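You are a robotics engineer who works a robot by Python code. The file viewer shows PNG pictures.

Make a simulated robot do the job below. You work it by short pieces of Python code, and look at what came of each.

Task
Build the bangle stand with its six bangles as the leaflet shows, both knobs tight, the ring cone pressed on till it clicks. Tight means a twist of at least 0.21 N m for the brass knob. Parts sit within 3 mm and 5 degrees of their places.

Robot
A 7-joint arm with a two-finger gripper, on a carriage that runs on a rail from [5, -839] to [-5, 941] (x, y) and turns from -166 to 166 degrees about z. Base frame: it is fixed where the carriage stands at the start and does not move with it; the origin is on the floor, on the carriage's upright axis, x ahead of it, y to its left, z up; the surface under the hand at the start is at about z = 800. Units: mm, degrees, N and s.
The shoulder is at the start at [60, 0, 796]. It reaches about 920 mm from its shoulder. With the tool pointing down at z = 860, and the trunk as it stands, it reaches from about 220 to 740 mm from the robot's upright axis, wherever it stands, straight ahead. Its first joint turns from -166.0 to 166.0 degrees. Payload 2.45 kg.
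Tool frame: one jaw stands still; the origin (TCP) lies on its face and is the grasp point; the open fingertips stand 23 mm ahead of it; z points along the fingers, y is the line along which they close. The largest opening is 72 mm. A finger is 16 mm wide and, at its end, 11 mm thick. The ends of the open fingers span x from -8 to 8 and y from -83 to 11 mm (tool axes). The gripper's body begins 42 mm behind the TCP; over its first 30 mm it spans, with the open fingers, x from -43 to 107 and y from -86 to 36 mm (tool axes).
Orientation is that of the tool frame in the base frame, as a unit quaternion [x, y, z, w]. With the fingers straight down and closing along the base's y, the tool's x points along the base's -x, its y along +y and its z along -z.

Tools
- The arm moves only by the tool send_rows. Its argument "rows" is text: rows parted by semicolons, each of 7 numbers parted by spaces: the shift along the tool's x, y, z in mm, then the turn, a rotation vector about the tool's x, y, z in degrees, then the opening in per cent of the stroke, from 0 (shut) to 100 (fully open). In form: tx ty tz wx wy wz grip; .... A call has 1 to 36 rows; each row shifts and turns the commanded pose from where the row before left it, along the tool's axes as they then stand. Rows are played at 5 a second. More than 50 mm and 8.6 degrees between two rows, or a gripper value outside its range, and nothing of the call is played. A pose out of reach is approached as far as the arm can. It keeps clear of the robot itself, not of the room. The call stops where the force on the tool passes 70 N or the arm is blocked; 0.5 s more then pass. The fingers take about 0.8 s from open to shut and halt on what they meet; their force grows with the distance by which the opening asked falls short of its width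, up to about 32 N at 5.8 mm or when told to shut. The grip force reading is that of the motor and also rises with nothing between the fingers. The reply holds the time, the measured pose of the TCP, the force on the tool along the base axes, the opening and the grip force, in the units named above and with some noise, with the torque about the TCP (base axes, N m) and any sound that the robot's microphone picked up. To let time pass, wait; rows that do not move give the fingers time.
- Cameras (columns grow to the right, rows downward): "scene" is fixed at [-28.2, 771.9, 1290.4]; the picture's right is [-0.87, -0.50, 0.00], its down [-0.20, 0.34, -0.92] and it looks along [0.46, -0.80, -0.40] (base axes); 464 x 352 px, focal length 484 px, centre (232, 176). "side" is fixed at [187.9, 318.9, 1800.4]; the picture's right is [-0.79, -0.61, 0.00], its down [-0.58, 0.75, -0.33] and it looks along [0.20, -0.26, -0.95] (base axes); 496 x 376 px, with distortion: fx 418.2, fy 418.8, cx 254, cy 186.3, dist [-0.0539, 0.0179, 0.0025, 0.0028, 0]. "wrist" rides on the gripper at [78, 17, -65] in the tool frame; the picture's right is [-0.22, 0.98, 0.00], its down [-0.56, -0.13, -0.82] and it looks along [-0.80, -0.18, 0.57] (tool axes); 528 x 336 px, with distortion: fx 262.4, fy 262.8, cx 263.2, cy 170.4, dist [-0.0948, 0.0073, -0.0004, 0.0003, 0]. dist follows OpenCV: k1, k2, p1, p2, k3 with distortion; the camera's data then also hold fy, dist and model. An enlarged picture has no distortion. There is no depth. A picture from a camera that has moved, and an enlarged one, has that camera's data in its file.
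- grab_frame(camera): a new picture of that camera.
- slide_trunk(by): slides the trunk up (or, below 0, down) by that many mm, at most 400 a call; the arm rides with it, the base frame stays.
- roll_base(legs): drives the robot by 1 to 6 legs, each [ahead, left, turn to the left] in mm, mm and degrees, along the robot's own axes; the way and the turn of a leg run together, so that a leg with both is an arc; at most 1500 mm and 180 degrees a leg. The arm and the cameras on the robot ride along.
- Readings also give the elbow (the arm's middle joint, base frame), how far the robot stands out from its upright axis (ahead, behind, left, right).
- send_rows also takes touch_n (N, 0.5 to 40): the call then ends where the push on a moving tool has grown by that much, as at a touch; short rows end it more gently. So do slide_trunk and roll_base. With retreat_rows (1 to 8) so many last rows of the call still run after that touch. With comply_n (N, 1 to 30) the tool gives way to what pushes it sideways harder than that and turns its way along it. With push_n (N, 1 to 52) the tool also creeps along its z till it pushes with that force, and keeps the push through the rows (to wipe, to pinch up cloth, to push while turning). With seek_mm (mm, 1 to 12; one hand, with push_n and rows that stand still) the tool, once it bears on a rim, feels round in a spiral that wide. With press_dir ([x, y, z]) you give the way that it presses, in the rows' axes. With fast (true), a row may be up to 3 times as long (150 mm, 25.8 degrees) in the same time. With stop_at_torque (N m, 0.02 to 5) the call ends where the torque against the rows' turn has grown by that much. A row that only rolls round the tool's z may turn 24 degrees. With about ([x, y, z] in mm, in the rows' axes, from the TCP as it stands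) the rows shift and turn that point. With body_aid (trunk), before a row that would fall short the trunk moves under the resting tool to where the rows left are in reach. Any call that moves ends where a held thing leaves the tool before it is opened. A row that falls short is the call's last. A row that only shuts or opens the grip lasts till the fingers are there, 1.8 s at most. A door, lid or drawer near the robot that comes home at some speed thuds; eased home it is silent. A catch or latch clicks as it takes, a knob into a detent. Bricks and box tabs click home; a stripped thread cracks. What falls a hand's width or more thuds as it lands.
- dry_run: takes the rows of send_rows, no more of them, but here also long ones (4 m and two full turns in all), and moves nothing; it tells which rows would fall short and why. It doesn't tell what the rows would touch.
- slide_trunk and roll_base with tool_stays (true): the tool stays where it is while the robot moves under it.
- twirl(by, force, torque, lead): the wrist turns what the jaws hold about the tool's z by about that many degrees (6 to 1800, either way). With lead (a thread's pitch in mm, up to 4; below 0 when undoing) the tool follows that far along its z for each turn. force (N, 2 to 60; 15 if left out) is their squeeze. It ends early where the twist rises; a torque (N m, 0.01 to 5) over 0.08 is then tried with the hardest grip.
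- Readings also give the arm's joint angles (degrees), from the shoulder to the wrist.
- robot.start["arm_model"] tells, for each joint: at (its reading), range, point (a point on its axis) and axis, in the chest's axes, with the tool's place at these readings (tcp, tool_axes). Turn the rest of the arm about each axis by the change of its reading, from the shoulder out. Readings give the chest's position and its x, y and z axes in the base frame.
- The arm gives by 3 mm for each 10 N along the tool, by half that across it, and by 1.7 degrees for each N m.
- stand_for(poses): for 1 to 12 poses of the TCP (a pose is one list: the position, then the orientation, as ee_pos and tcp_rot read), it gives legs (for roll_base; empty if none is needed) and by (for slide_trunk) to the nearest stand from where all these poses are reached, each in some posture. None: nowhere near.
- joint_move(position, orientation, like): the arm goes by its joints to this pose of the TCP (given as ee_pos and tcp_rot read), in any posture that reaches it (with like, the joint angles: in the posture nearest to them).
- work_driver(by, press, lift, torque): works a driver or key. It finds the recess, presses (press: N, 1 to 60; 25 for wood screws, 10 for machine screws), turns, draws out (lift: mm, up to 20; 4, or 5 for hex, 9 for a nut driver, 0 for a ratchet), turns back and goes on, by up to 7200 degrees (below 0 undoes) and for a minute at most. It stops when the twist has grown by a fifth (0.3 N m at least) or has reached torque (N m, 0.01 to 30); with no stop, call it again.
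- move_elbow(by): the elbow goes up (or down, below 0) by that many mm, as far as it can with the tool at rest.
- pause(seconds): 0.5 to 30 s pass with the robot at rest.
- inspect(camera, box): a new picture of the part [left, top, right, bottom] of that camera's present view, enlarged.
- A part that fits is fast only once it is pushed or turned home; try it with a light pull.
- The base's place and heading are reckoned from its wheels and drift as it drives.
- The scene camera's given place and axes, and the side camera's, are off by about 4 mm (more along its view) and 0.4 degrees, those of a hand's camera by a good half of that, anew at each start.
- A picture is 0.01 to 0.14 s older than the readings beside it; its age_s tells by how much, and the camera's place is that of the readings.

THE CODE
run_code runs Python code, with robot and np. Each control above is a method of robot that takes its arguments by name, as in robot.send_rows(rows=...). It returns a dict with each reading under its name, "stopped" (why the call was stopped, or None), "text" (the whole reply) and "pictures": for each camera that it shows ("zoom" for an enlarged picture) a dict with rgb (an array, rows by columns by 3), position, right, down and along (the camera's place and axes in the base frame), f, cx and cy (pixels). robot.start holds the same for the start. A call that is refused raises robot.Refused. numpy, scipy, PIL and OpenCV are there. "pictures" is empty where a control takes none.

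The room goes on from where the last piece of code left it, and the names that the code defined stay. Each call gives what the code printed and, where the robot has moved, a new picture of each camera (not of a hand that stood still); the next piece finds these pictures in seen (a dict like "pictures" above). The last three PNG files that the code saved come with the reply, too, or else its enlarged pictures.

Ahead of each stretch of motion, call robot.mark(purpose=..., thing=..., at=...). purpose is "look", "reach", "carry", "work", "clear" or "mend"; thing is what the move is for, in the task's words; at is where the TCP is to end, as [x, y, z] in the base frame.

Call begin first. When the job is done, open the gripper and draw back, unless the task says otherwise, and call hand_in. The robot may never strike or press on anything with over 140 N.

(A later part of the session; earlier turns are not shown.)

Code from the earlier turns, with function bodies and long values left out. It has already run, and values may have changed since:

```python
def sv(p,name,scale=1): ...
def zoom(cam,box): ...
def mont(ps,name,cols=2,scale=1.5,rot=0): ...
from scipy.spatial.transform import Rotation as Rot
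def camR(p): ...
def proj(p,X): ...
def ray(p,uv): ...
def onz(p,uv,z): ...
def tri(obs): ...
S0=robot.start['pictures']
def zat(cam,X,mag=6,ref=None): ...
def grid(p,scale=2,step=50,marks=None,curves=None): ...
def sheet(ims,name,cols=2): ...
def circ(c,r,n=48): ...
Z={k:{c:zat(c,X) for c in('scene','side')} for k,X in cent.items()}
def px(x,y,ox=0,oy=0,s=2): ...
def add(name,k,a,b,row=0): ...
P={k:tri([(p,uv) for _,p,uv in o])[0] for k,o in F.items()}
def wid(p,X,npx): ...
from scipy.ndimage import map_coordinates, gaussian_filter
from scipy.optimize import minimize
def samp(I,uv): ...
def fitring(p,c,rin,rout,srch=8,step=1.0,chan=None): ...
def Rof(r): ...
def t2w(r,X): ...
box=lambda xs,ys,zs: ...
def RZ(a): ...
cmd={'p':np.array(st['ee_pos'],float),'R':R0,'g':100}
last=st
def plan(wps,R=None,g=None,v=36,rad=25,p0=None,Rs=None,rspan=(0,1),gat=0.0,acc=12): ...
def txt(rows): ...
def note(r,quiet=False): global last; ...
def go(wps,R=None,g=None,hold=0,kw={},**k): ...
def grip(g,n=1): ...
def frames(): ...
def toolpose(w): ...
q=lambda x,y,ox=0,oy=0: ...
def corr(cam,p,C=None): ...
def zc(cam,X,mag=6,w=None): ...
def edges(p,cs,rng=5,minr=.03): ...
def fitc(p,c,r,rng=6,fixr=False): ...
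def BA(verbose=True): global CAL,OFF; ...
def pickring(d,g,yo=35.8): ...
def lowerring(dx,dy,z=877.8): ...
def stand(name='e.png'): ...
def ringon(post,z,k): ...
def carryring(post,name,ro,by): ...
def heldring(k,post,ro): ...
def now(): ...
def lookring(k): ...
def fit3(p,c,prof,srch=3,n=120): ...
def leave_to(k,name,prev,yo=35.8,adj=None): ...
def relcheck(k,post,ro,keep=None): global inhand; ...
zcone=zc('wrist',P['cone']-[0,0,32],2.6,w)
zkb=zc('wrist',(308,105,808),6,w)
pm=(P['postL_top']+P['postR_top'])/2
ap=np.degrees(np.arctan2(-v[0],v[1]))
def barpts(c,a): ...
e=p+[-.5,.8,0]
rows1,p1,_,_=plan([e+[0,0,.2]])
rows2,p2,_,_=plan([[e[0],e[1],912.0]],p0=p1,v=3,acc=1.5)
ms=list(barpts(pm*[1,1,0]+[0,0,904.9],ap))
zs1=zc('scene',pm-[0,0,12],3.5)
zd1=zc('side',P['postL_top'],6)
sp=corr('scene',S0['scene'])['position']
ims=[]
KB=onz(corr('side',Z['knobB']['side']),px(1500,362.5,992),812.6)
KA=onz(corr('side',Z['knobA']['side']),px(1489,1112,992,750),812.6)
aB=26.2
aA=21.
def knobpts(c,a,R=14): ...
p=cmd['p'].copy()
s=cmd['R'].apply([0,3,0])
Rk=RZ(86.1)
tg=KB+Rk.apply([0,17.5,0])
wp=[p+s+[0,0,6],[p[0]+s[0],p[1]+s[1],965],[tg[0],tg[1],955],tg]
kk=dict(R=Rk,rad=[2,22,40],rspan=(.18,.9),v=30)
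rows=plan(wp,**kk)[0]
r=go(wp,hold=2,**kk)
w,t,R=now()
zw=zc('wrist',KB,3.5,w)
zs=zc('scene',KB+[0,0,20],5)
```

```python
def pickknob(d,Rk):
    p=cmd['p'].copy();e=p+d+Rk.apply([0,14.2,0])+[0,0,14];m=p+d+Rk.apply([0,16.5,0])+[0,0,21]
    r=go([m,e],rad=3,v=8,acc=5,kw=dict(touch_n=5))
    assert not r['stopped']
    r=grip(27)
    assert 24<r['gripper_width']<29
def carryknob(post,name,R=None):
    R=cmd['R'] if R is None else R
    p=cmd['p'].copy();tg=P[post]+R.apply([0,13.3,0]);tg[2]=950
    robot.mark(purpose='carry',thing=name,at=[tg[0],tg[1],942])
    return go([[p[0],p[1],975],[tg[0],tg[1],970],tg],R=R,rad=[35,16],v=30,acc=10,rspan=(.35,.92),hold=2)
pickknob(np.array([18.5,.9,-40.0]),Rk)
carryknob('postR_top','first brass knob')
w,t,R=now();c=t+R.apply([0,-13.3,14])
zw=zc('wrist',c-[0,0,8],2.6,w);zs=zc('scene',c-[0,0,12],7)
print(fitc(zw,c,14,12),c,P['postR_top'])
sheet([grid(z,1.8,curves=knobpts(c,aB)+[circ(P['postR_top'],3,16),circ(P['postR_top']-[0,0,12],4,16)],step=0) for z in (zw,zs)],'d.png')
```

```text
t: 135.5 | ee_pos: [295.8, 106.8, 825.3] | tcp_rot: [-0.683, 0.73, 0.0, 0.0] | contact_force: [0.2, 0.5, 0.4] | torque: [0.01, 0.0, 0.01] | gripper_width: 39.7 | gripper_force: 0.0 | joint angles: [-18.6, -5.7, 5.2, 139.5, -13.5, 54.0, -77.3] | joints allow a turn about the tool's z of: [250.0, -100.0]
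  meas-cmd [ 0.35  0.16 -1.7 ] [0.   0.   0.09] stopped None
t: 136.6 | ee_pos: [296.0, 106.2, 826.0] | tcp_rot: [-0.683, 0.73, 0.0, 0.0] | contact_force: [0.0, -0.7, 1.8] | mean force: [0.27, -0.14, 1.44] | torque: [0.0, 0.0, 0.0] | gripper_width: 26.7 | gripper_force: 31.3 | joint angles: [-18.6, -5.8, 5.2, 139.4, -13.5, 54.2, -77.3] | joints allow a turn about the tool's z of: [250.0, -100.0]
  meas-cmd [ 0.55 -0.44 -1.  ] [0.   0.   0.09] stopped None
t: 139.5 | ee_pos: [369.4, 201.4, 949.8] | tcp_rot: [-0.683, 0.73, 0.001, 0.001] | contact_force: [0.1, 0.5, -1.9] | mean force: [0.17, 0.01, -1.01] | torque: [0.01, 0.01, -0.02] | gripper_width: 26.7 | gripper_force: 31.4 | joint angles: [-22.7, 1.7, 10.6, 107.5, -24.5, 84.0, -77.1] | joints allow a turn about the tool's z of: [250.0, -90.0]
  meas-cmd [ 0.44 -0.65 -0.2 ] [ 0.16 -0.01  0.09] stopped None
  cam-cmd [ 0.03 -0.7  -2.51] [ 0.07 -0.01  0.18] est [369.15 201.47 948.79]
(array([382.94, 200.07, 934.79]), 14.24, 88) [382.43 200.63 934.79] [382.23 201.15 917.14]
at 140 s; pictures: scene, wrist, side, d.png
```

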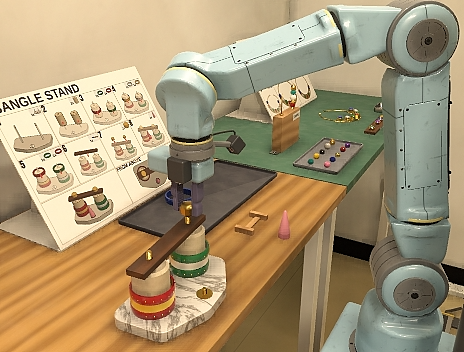

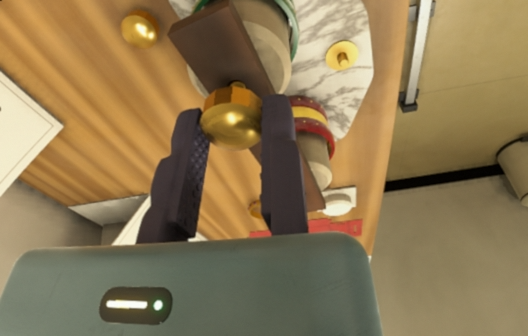

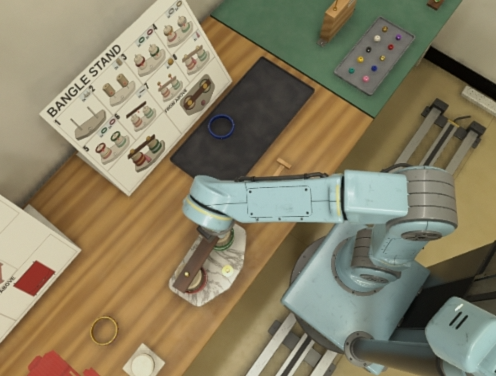

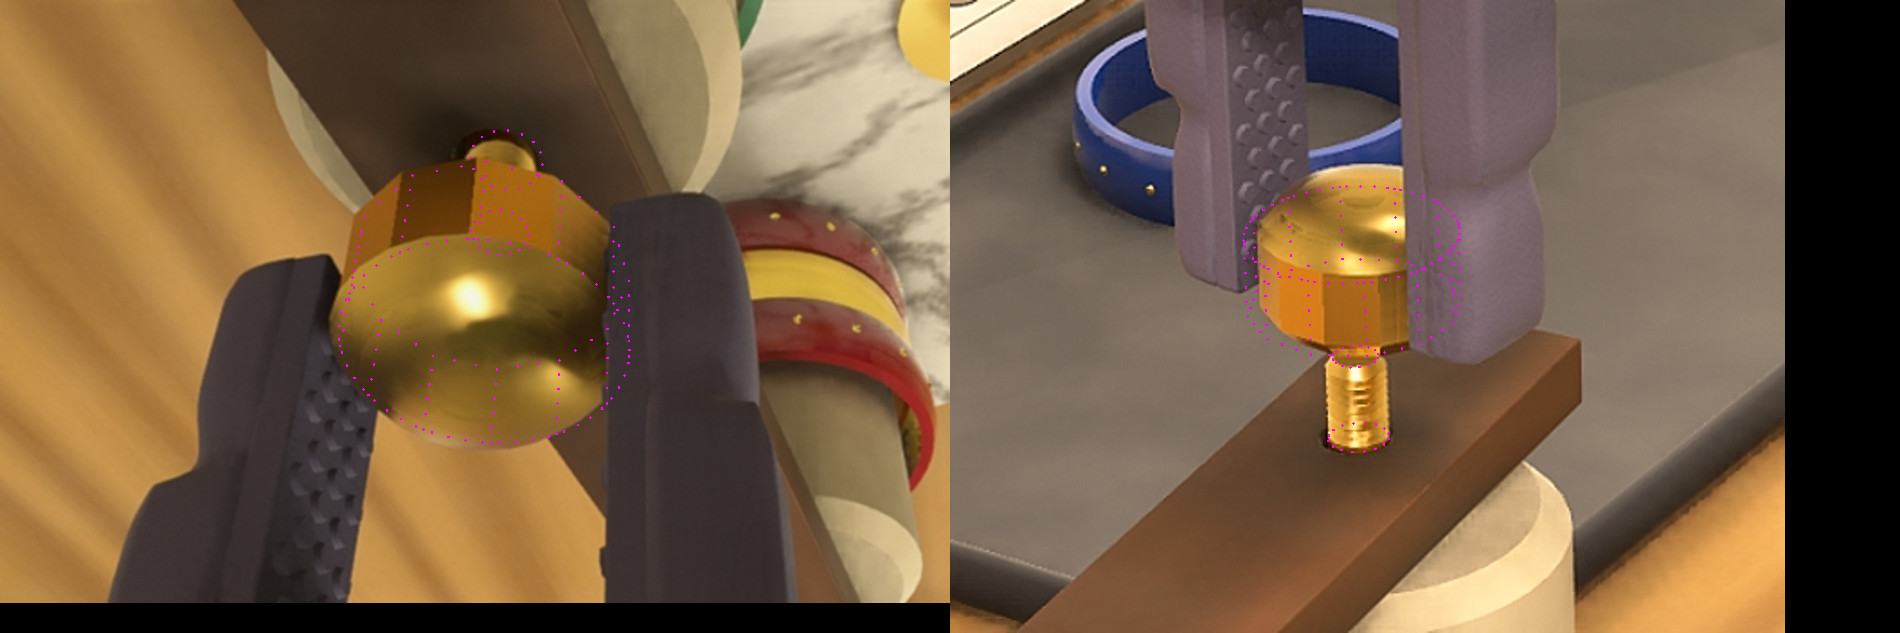

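```python
def knobfit(views,c,a,srch=3,Rr=14.1,fixz=False):
    Ls=[[np.log(gaussian_filter(np.asarray(p['rgb'],float)[...,i],1.0)+25) for i in range(3)] for p in views]
    def segs(p,x):
        t=np.radians(x[3]+15+30*np.arange(13));v=np.c_[x[0]+Rr*np.cos(t),x[1]+Rr*np.sin(t),np.full(13,x[2])];u=p['position'][:2]-c[:2];u/=np.linalg.norm(u)
        t0=np.radians(a+15+30*np.arange(13));vis=np.cos(t0)*u[0]+np.sin(t0)*u[1]>.1;S=[];dz=np.array([0,0,10.6])
        for i in range(12):
            if vis[i]: S.append((v[i],v[i]-dz))
            if vis[i] and vis[i+1]: S+=[(v[i]-dz,v[i+1]-dz),(v[i],v[i+1])]
        return np.array(S)
    f=np.linspace(.1,.9,7)[None,:,None]
    def sc(x,d):
        s=0
        for p,L in zip(views,Ls):
            S=segs(p,x);A=proj(p,S[:,0]);B=proj(p,S[:,1]);uv=(A[:,None]*(1-f)+B[:,None]*f).reshape(-1,2);tn=B-A;nn=np.c_[tn[:,1],-tn[:,0]];nn=np.repeat(nn/np.linalg.norm(nn,axis=1)[:,None],7,0)
            g=np.sqrt(sum((samp(I,uv+nn*d)-samp(I,uv-nn*d))**2 for I in L));s+=np.tanh(g*5).mean()
        return -s/len(views)
    x0=np.r_[c,a];g=np.arange(-srch,srch+.01,.5)
    cand=sorted((sc(x0+[i,j,k,0],2.5),i,j,k) for i in g for j in g for k in(-1.5,-.75,0,.75,1.5))[:6];best=None
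    for _,i,j,k in cand:
        x=x0+[i,j,k,0]
        for d in(2,1):
            o=minimize(sc,x,args=(d,),method='Nelder-Mead',options=dict(initial_simplex=x+np.r_[np.zeros((1,4)),np.diag([.4,.4,.4,2])],xatol=.02,fatol=1e-4));x=o.x
        if best is None or o.fun<best[1]: best=(x,o.fun)
    return best[0],round(-best[1],2)
def knobcheck(post,a):
    w,t,R=now();c=t+R.apply([0,-13.3,14])
    zw=zc('wrist',c-[0,0,8],2.6,w);zs=zc('scene',c-[0,0,12],7);zp=zc('wrist',P['peg_disc'],6,w);zr=zc('wrist',P[post]-[0,0,22],2.5,w)
    kw_,s1=knobfit([zw],c,a);ks_,s2=knobfit([zs],c,a);top=P[post]*[1,1,0]+[0,0,894.9]
    print('wrist knob',kw_,s1,'in tool',R.inv().apply(kw_[:3]-t),'\nscene knob',ks_,s2)
    u=P[post][:2]-zs['position'][:2];u/=np.linalg.norm(u);n=np.array([u[1],-u[0]]);print('scene lateral',n,(ks_[:2]-P[post][:2])@n)
    try: print('peg seen-map',fitc(zp,P['peg_disc'],13,14),P['peg_disc'])
    except Exception as ex: print('no peg')
    zq=zc('wrist',P[post]-[0,0,11],6,w)
    pc=[circ(P[post]-[0,0,12.1],4,32),circ(P[post]-[0,0,8],4,32)]
    sheet([grid(zw,1.8,curves=knobpts(kw_[:3],kw_[3]),step=0),grid(zs,1.8,curves=knobpts(ks_[:3],ks_[3]),step=0),grid(zq,1.8,curves=pc,step=0),grid(zp,1.8,curves=[circ(P['peg_disc'],13)],step=0)],'d.png')
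    return kw_,ks_,zq
kw_,ks_,zq=knobcheck('postR_top',aB)
```

```text
cam-cmd [ 0.03 -0.7  -2.51] [ 0.07 -0.01  0.18] est [369.15 201.47 948.79]
wrist knob [383.32 200.65 933.39  26.32] 0.72 in tool [ -0.08 -14.2   15.41] 
scene knob [386.4  192.41 931.12  27.21] 0.58
scene lateral [-0.81 -0.58] 1.7209291970053369
peg seen-map (array([319.36, 253.44, 821.67]), 12.99, 160) [318.49 252.59 821.67]
at 140 s; pictures: d.png
```

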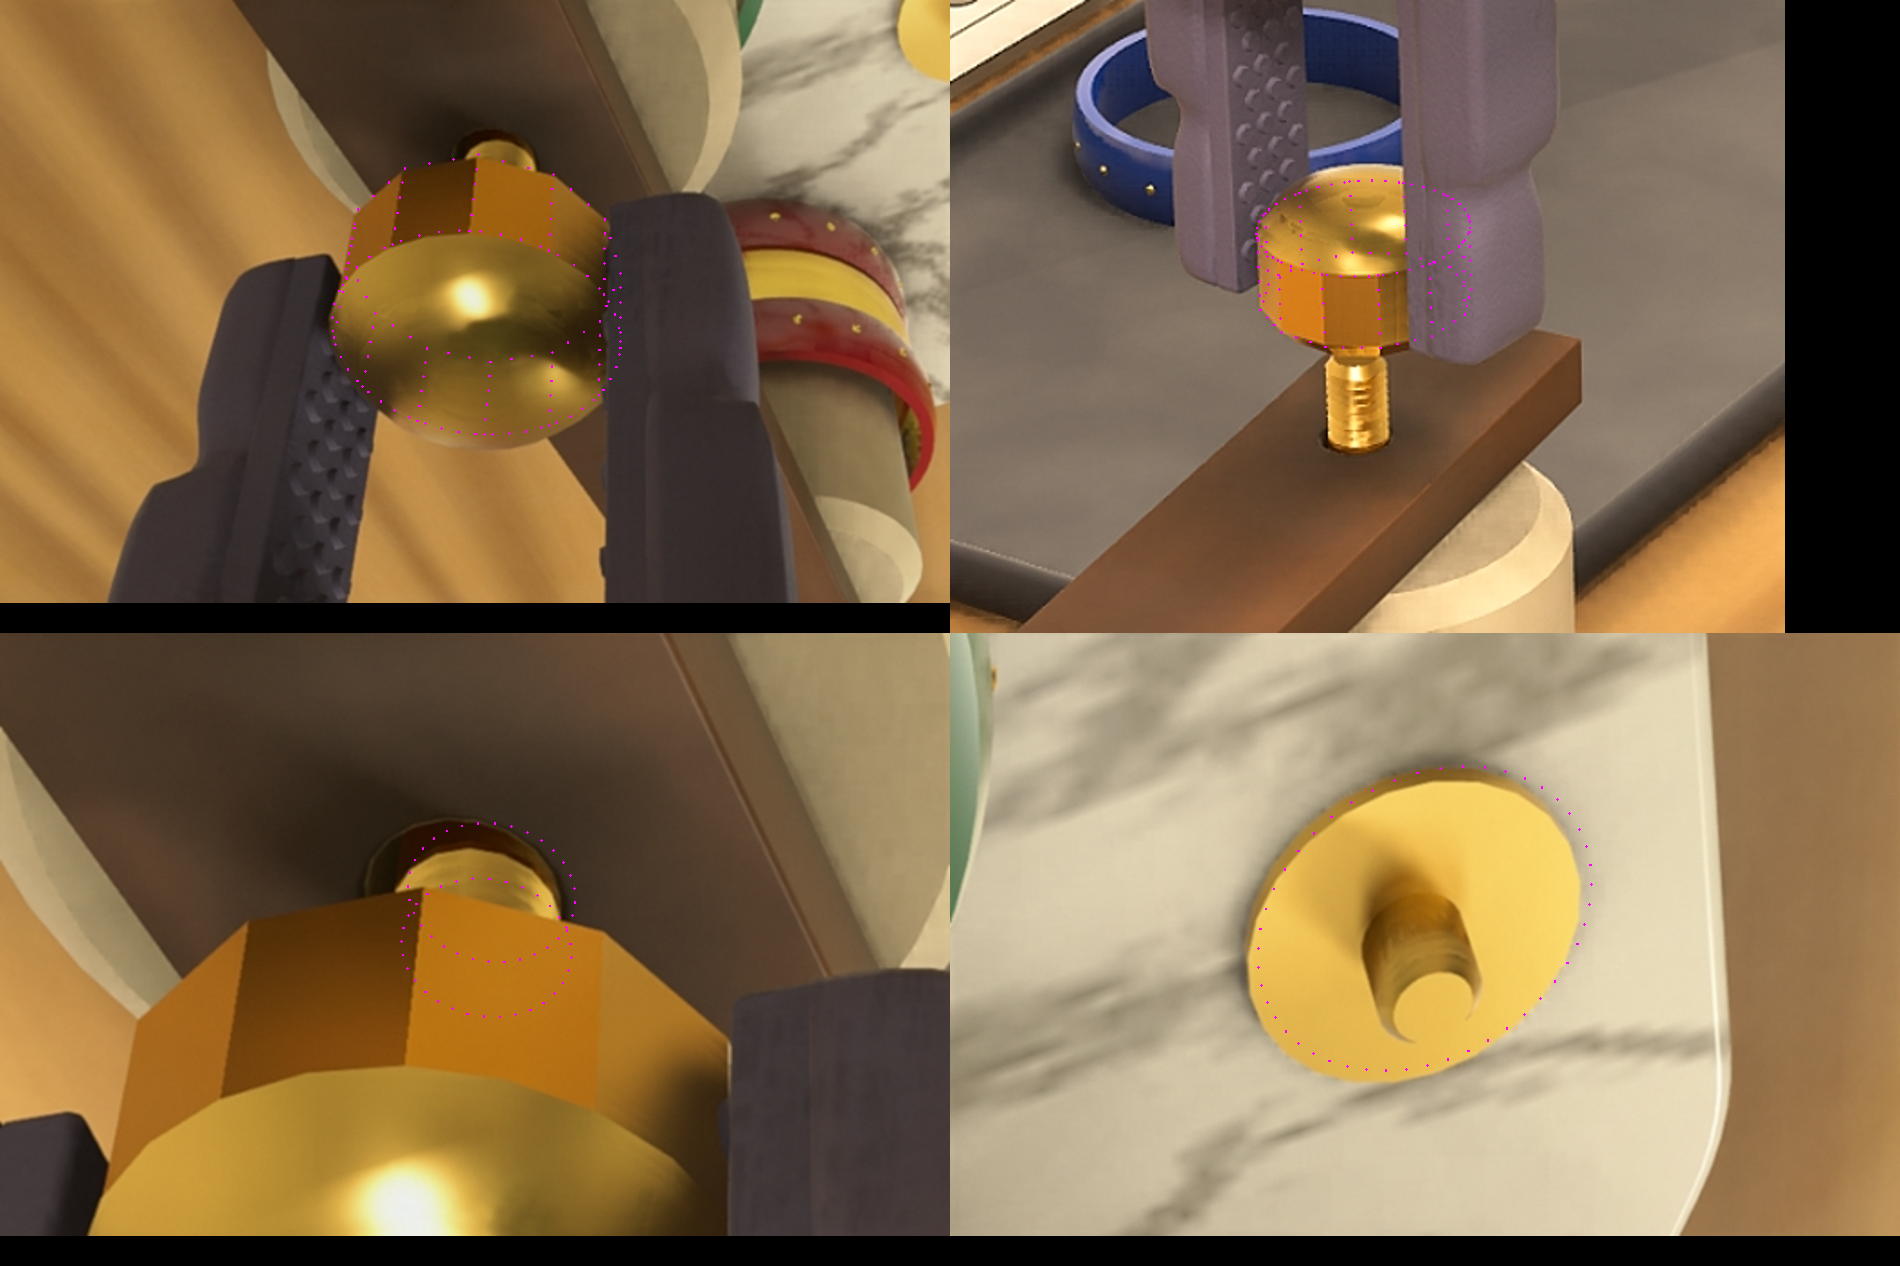

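```python
def setknob(dx,dy,depth=10):
    p=cmd['p'].copy();e=p+[dx,dy,0];g=cmd['g']
    rows1,p1,_,_=plan([e-[0,0,2]])
    rows2,p2,_,_=plan([e-[0,0,depth]],p0=p1,v=1.2,acc=1.2)
    r=robot.send_rows(rows=txt(rows1+rows2+[[0]*6+[g]]*2),touch_n=5);cmd.update(p=p2);note(r)
    if r['stopped']: cmd['p'][2]=r['ee_pos'][2]
def knobview(post,z,name='d.png'):
    w,t,R=now();c=P[post]*[1,1,0]+[0,0,z]
    zw=zc('wrist',c-[0,0,8],2.6,w);zs=zc('scene',c-[0,0,8],7)
    cv=[circ(c,14.1),circ(c-[0,0,10.6],14)]
    sheet([grid(z_,1.8,curves=cv,step=0) for z_ in (zw,zs)],name);return zw,zs
setknob(.2,2.6)
zw,zs=knobview('postR_top',last['ee_pos'][2]-14.5)
```

```text
t: 141.7 | ee_pos: [369.5, 204.1, 940.1] | tcp_rot: [-0.683, 0.73, 0.0, 0.0] | contact_force: [0.7, 0.1, -1.4] | mean force: [-0.3, -0.14, -0.76] | torque: [0.03, 0.03, 0.0] | gripper_width: 26.7 | gripper_force: 31.5 | joint angles: [-22.9, 2.3, 10.8, 108.5, -23.9, 82.1, -75.9] | joints allow a turn about the tool's z of: [240.0, -90.0]
  meas-cmd [ 0.34 -0.55  0.1 ] [0.   0.   0.09] stopped None
  cam-cmd [ 1.46 -0.53 -1.17] [0.05 0.09 0.15] est [369.95 204.19 939.51]
at 142 s; pictures: scene, wrist, side, d.png
```

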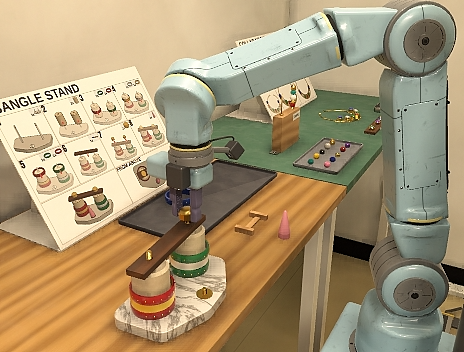

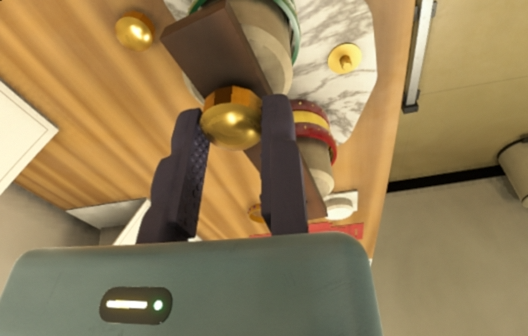

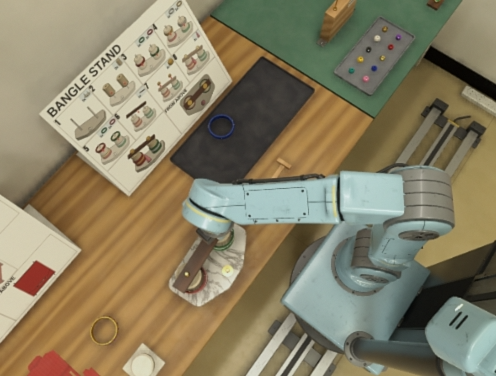

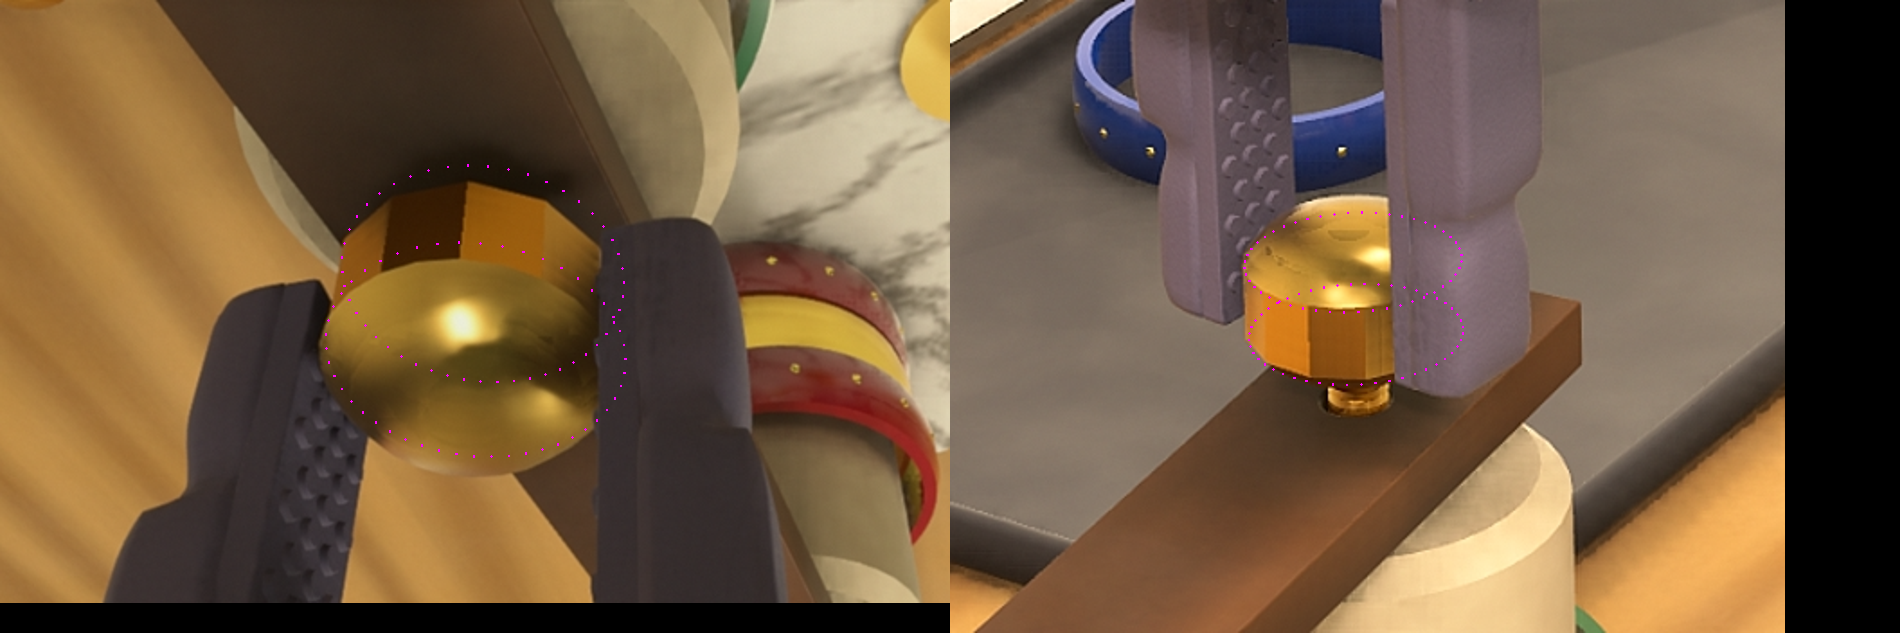

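```python
p=cmd['p'].copy()
r=go([p-[0,0,8]],v=1,acc=1,hold=2,kw=dict(touch_n=5))
zw,zs=knobview('postR_top',last['ee_pos'][2]-14.5)
```

```text
t: 143.4 | ee_pos: [369.5, 203.8, 935.9] | tcp_rot: [-0.683, 0.73, 0.0, 0.0] | contact_force: [1.1, -0.5, 0.1] | torque: [-0.01, 0.02, -0.02] | gripper_width: 26.7 | gripper_force: 31.4 | joint angles: [-22.9, 2.4, 10.8, 108.9, -23.7, 81.5, -75.7] | joints allow a turn about the tool's z of: [240.0, -90.0] | stopped in row 6: the force on the tool changed by as much as was asked; the commanded pose now lies on the row's line, as far along as the tool got
  meas-cmd [ 0.34 -0.85  3.9 ] [0.   0.   0.09] stopped stopped in row 6: the force on the tool changed by as much as was asked; the commanded pose now lies on the row's line, as far along as the tool got
  cam-cmd [0.82 0.27 0.28] [0.04 0.18 0.07] est [369.87 203.92 936.03]
at 143 s; pictures: scene, wrist, side, d.png
```

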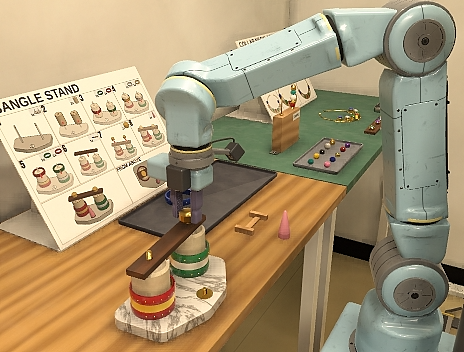

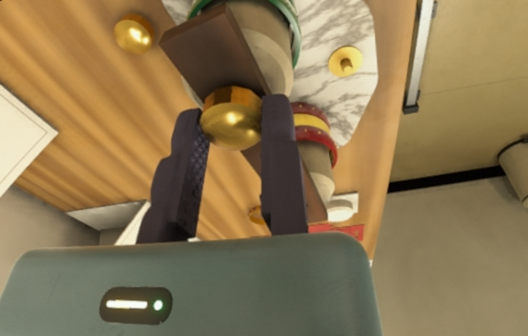

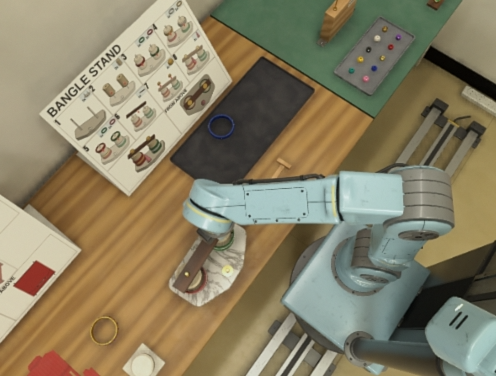

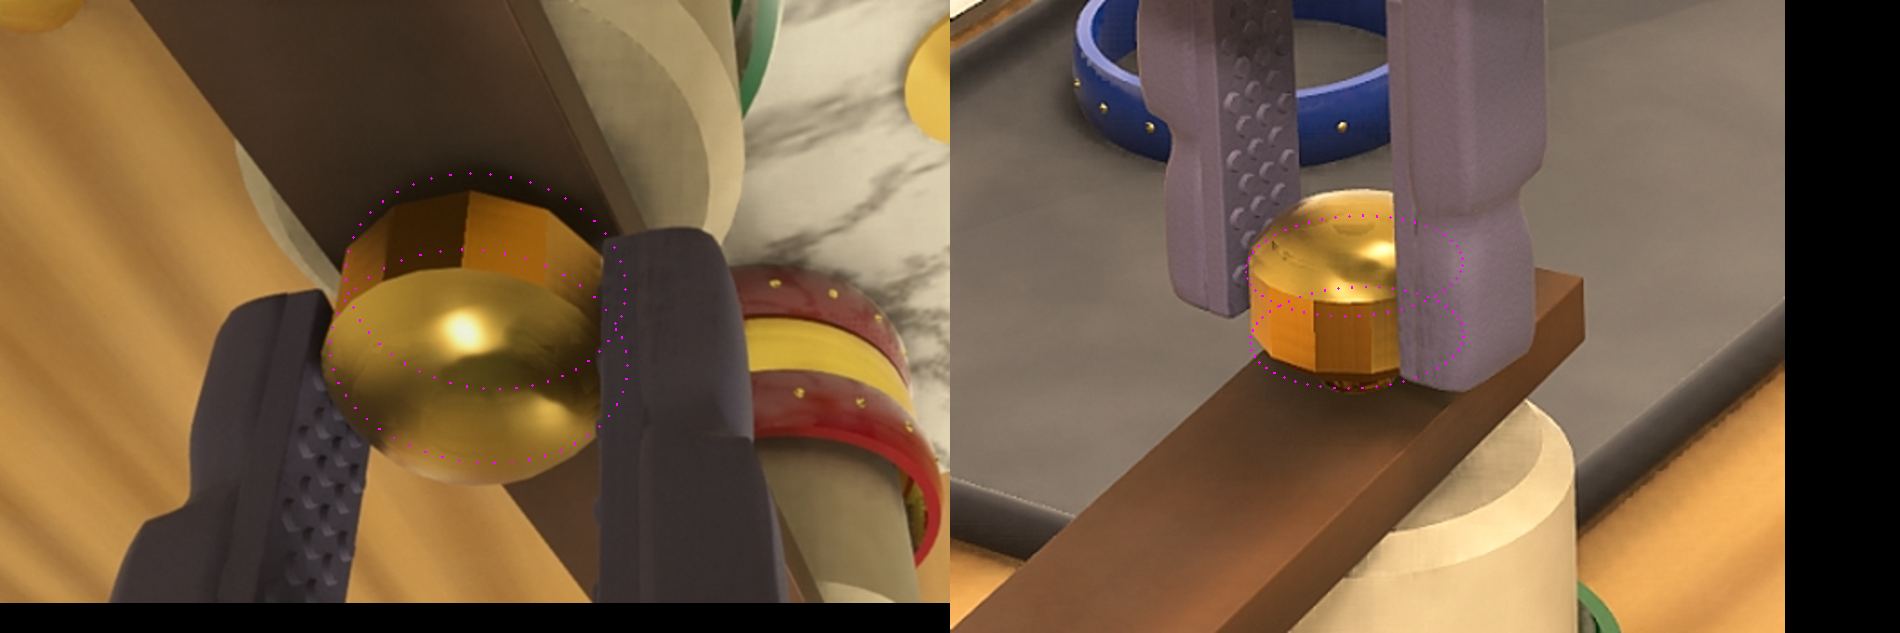

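```python
robot.mark(purpose='work',thing='first brass knob',at=[369.3,204,930.3])
def resync(r):
    cmd['p']=np.array(r['ee_pos'],float);cmd['R']=Rot.from_quat(r['tcp_rot']);cmd['g']=r['gripper_width']/72*100
r=robot.twirl(by=360,force=18,torque=.28,lead=1.25);note(r);resync(r)
zw,zs=knobview('postR_top',922.2)
```

```text
t: 161.7 | ee_pos: [376.1, 198.6, 950.9] | tcp_rot: [-0.397, 0.918, 0.001, 0.002] | contact_force: [-0.5, 0.0, 1.1] | torque: [0.01, -0.03, -0.02] | gripper_width: 71.5 | gripper_force: 0.1 | joint angles: [-22.9, 2.3, 9.6, 106.5, -24.6, 84.3, -38.5] | stopped: the force on the tool changed by as much as was asked; the commanded pose is now the measured one | fingers rolled: 220.0 | strokes: 2
  meas-cmd [ 6.6 -5.2 15. ] [  0.24  -0.09 -39.33] stopped the force on the tool changed by as much as was asked; the commanded pose is now the measured one
  cam-cmd [ 1.62  1.28 -0.86] [-0.07  0.04  0.  ] est [376.83 199.17 950.51]
at 162 s; pictures: scene, wrist, side, d.png
```

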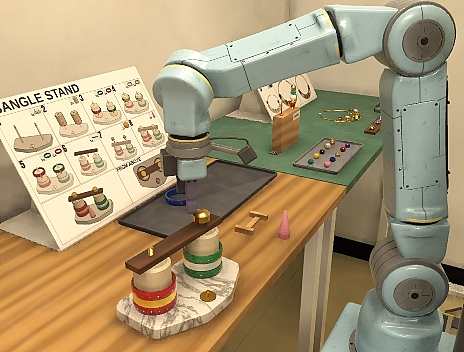

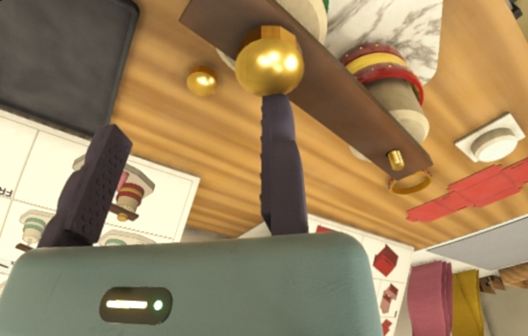

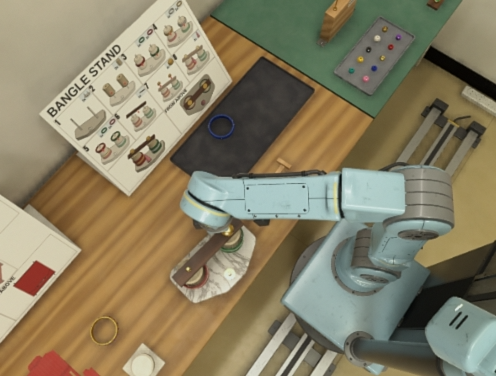

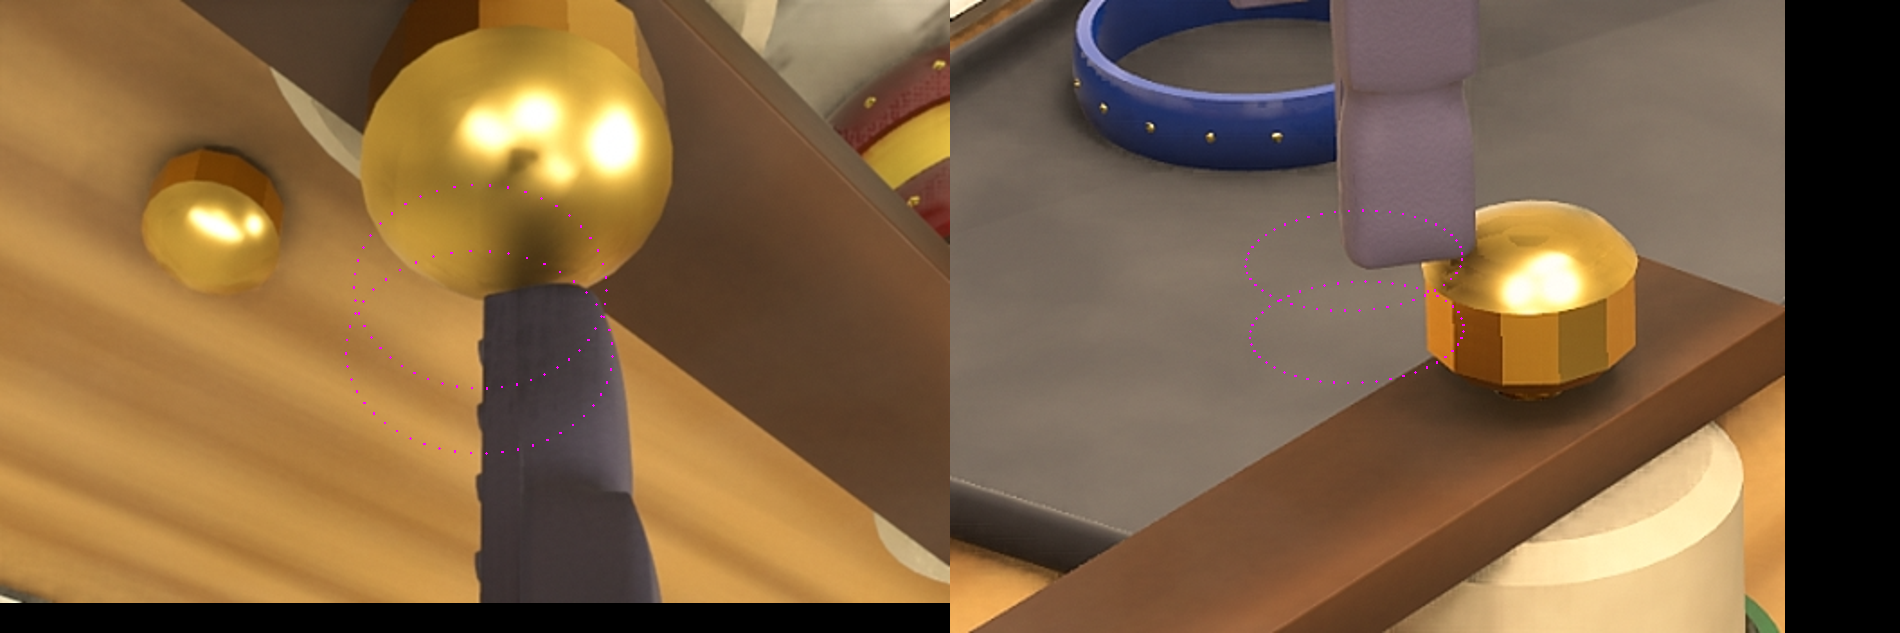

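```python
print(r['text'])
w,t,R=now()
zs=zc('scene',(365,255,865),3);zd=zc('side',(365,255,865),4.5)
Zn={'Ls':zc('scene',P['postL_top'],8),'Ld':zc('side',P['postL_top'],8),'Ps':zc('scene',P['peg_disc']+[-10,8,0],8),'Pd':zc('side',P['peg_disc']+[-10,8,0],8)}
sheet([grid(z,1.8,step=0) for z in (zs,zd)],'d.png')
sheet([grid(z,1.8,step=0) for z in Zn.values()],'e.png')
```

```text
t: 161.7
ee_pos: [376.1, 198.6, 950.9]
tcp_rot: [-0.397, 0.918, 0.001, 0.002]
contact_force: [-0.5, 0.0, 1.1]
torque: [0.01, -0.03, -0.02]
gripper_width: 71.5
gripper_force: 0.1
joint angles: [-22.9, 2.3, 9.6, 106.5, -24.6, 84.3, -38.5]
elbow: [107.1, 27.5, 1196.9]
trunk travel left (down, up): [-279.0, 311.0]
robot x, y, heading: [-0.4, -3.3, -0.1]
stands out: [449.0, 228.0, 1152.0, 1050.0]
chest position: [1.0, -0.4, 797.0]
chest axes: [[1.0, 0.0, 0.0], [0.0, 1.0, 0.0], [0.0, 0.0, 1.0]]
stopped: the force on the tool changed by as much as was asked; the commanded pose is now the measured one
fingers rolled: 220.0
strokes: 2
  cam-cmd [ 1.62  1.28 -0.86] [-0.07  0.04  0.  ] est [376.83 199.17 950.51]
at 162 s; pictures: d.png, e.png
```

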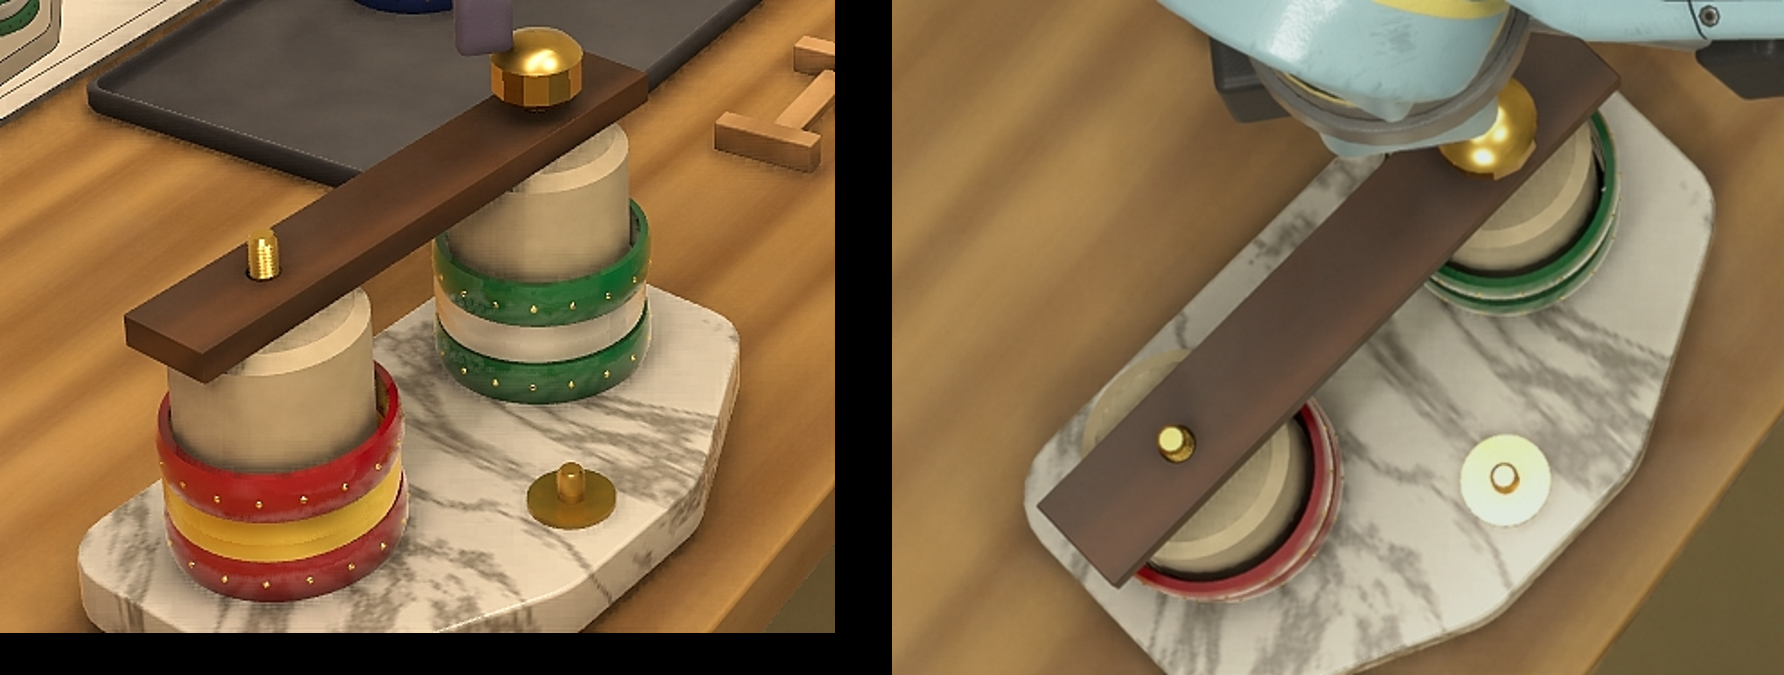

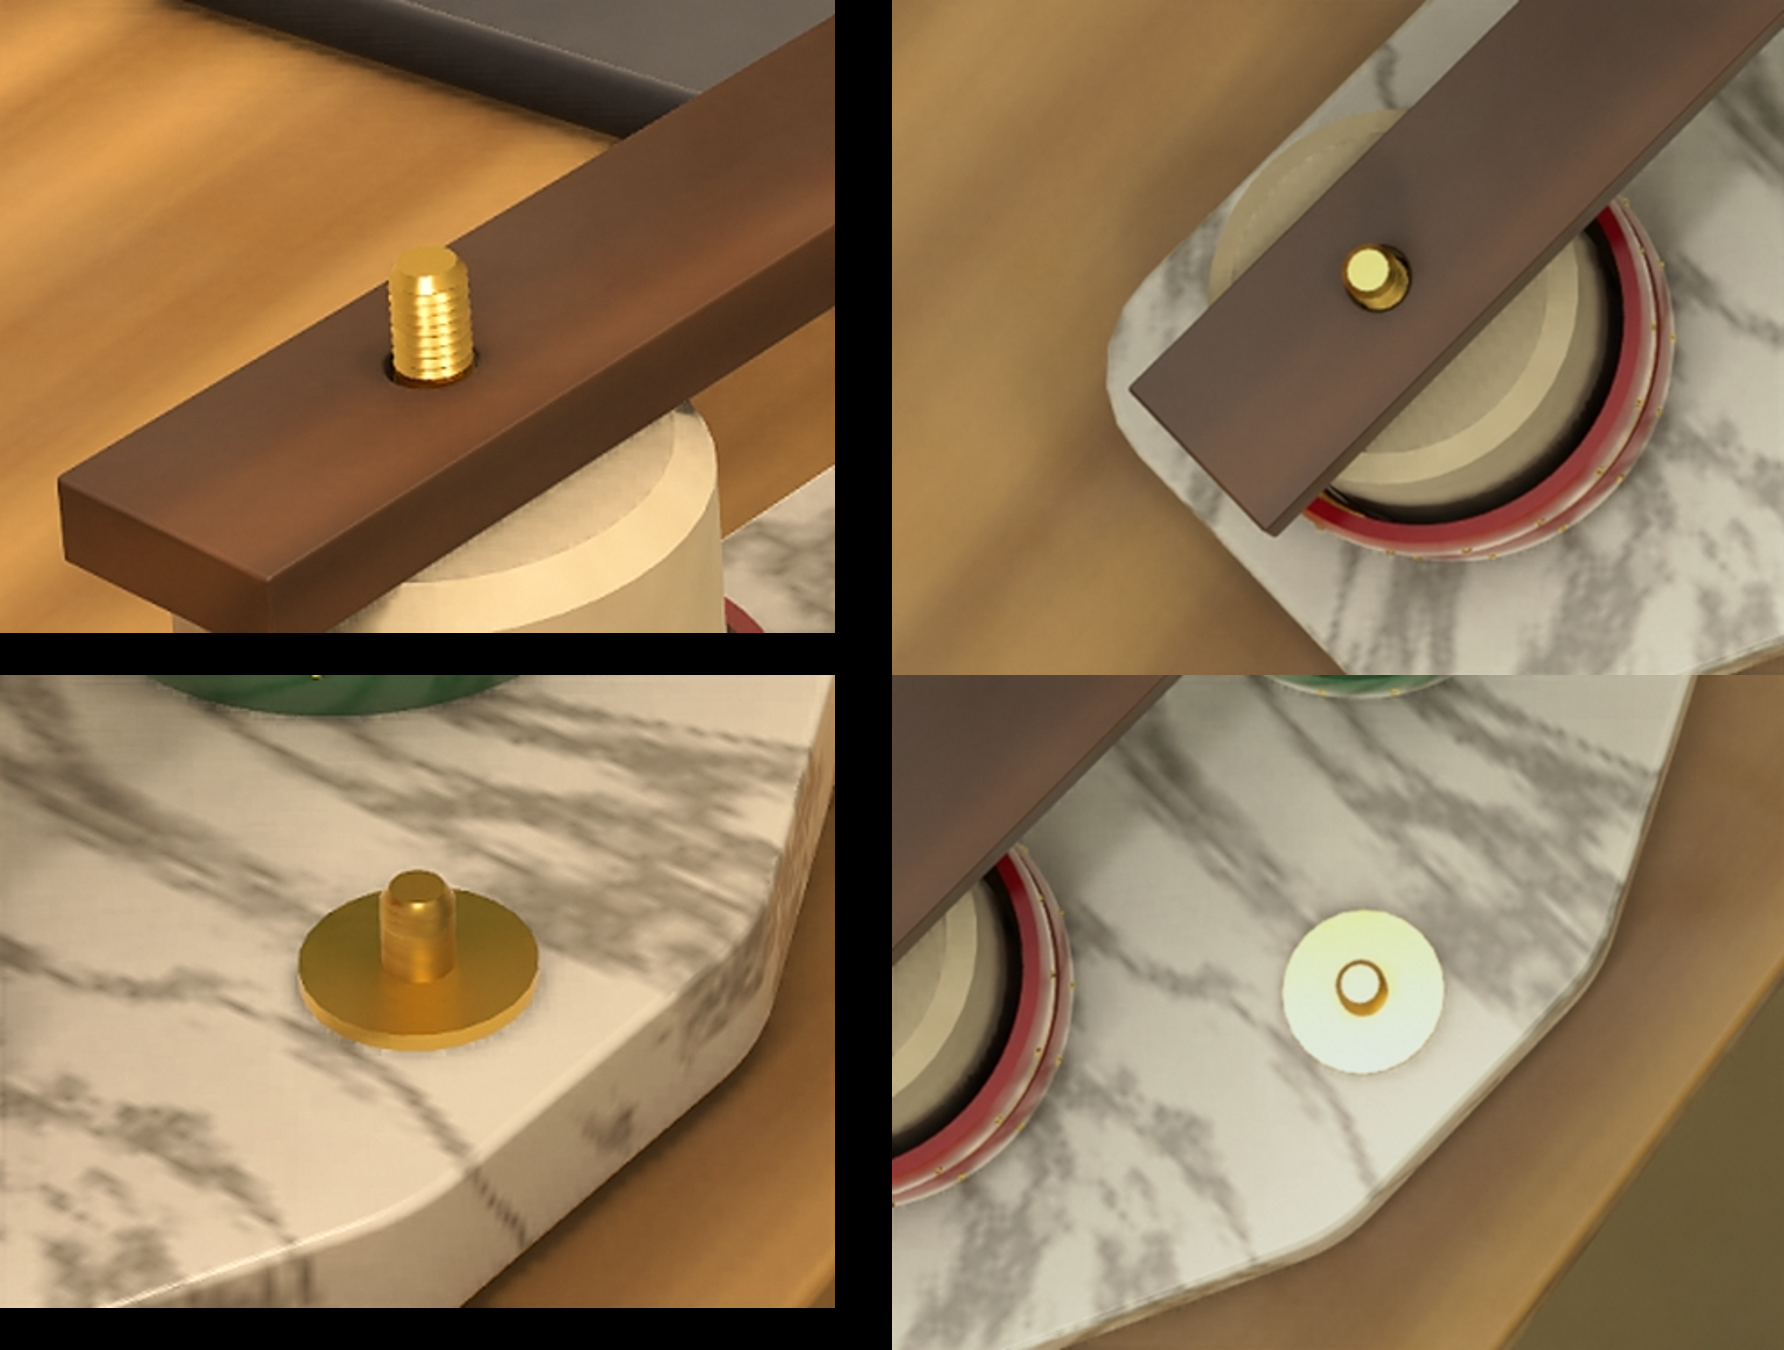

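```python
P0={k:P[k].copy() for k in('postL_top','postR_top','peg_top','peg_disc')}
def setstand(obs):
    ks=list(obs);A=np.array([P0[k][:2] for k in ks]);B=np.array([obs[k][:2] for k in ks]);a=A-A.mean(0);b=B-B.mean(0)
    th=np.arctan2((a[:,0]*b[:,1]-a[:,1]*b[:,0]).sum(),(a*b).sum());M=np.array([[np.cos(th),-np.sin(th)],[np.sin(th),np.cos(th)]])
    for k in P0: P[k]=np.r_[M@(P0[k][:2]-A.mean(0))+B.mean(0),P0[k][2]]
    print('stand turned',np.degrees(th).round(2),{k:P[k].round(2) for k in P0},'resid',abs(a@M.T-b).max().round(2))
L_=tri([(Zn['Ls'],q(429,262)),(Zn['Ld'],q(1368,269,892))]);G_=tri([(Zn['Ps'],q(416,886,0,675)),(Zn['Pd'],q(1359,984,892,675))]);print(L_,G_)
setstand({'postL_top':L_[0],'peg_top':G_[0]})
def knobpose(post,z0):
    zs=zc('scene',P[post]*[1,1,0]+[0,0,z0-5],8);c=P[post].copy()
    L=[np.log(gaussian_filter(np.asarray(zs['rgb'],float)[...,i],1.0)+25) for i in range(3)];f=np.linspace(.1,.9,7)[None,:,None]
    u=zs['position'][:2]-c[:2];u/=np.linalg.norm(u);out=[]
    for z in np.arange(916.5,926,.1):
        for a in np.arange(0,30,1.):
            t=np.radians(a+15+30*np.arange(13));v=np.c_[c[0]+14*np.cos(t),c[1]+14*np.sin(t),np.full(13,z)];vis=np.cos(t)*u[0]+np.sin(t)*u[1]>.1;S=[];dz=np.array([0,0,10.6])
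            for i in range(12):
                if vis[i]: S.append((v[i],v[i]-dz))
                if vis[i] and vis[i+1]: S+=[(v[i]-dz,v[i+1]-dz),(v[i],v[i+1])]
            S=np.array(S);A=proj(zs,S[:,0]);B=proj(zs,S[:,1]);uv=(A[:,None]*(1-f)+B[:,None]*f).reshape(-1,2);tn=B-A;nn=np.c_[tn[:,1],-tn[:,0]];nn=np.repeat(nn/np.linalg.norm(nn,axis=1)[:,None],7,0)
            g=np.sqrt(sum((samp(I,uv+nn*1.3)-samp(I,uv-nn*1.3))**2 for I in L));out.append((np.tanh(g*4).mean(),z,a))
    s,z,a=max(out);print('knob prism top z %.1f flats %.0f score %.2f'%(z,a,s))
    return z,a,grid(zs,1.8,curves=knobpts(np.r_[c[:2],z],a),step=0)
z,a,im=knobpose('postR_top',923);sheet([im],'d.png',1)
print(robot.dry_run(rows='0 0 0 0 0 0 100')['text'])
```

```text
(array([373.92, 306.73, 917.1 ]), [0.19028554326098443, 0.19028554326091693]) (array([309.93, 255.75, 831.64]), [0.03247432438993192, 0.03247432439011904])
stand turned -12.86 {'postL_top': array([374.02, 306.82, 917.11]), 'postR_top': array([360.56, 191.4 , 917.14]), 'peg_top': array([309.83, 255.67, 831.33]), 'peg_disc': array([309.87, 255.73, 821.67])} resid 0.11
knob prism top z 922.9 flats 0 score 0.84
every row is in reach
at 162 s; pictures: scene, wrist, side, d.png
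```

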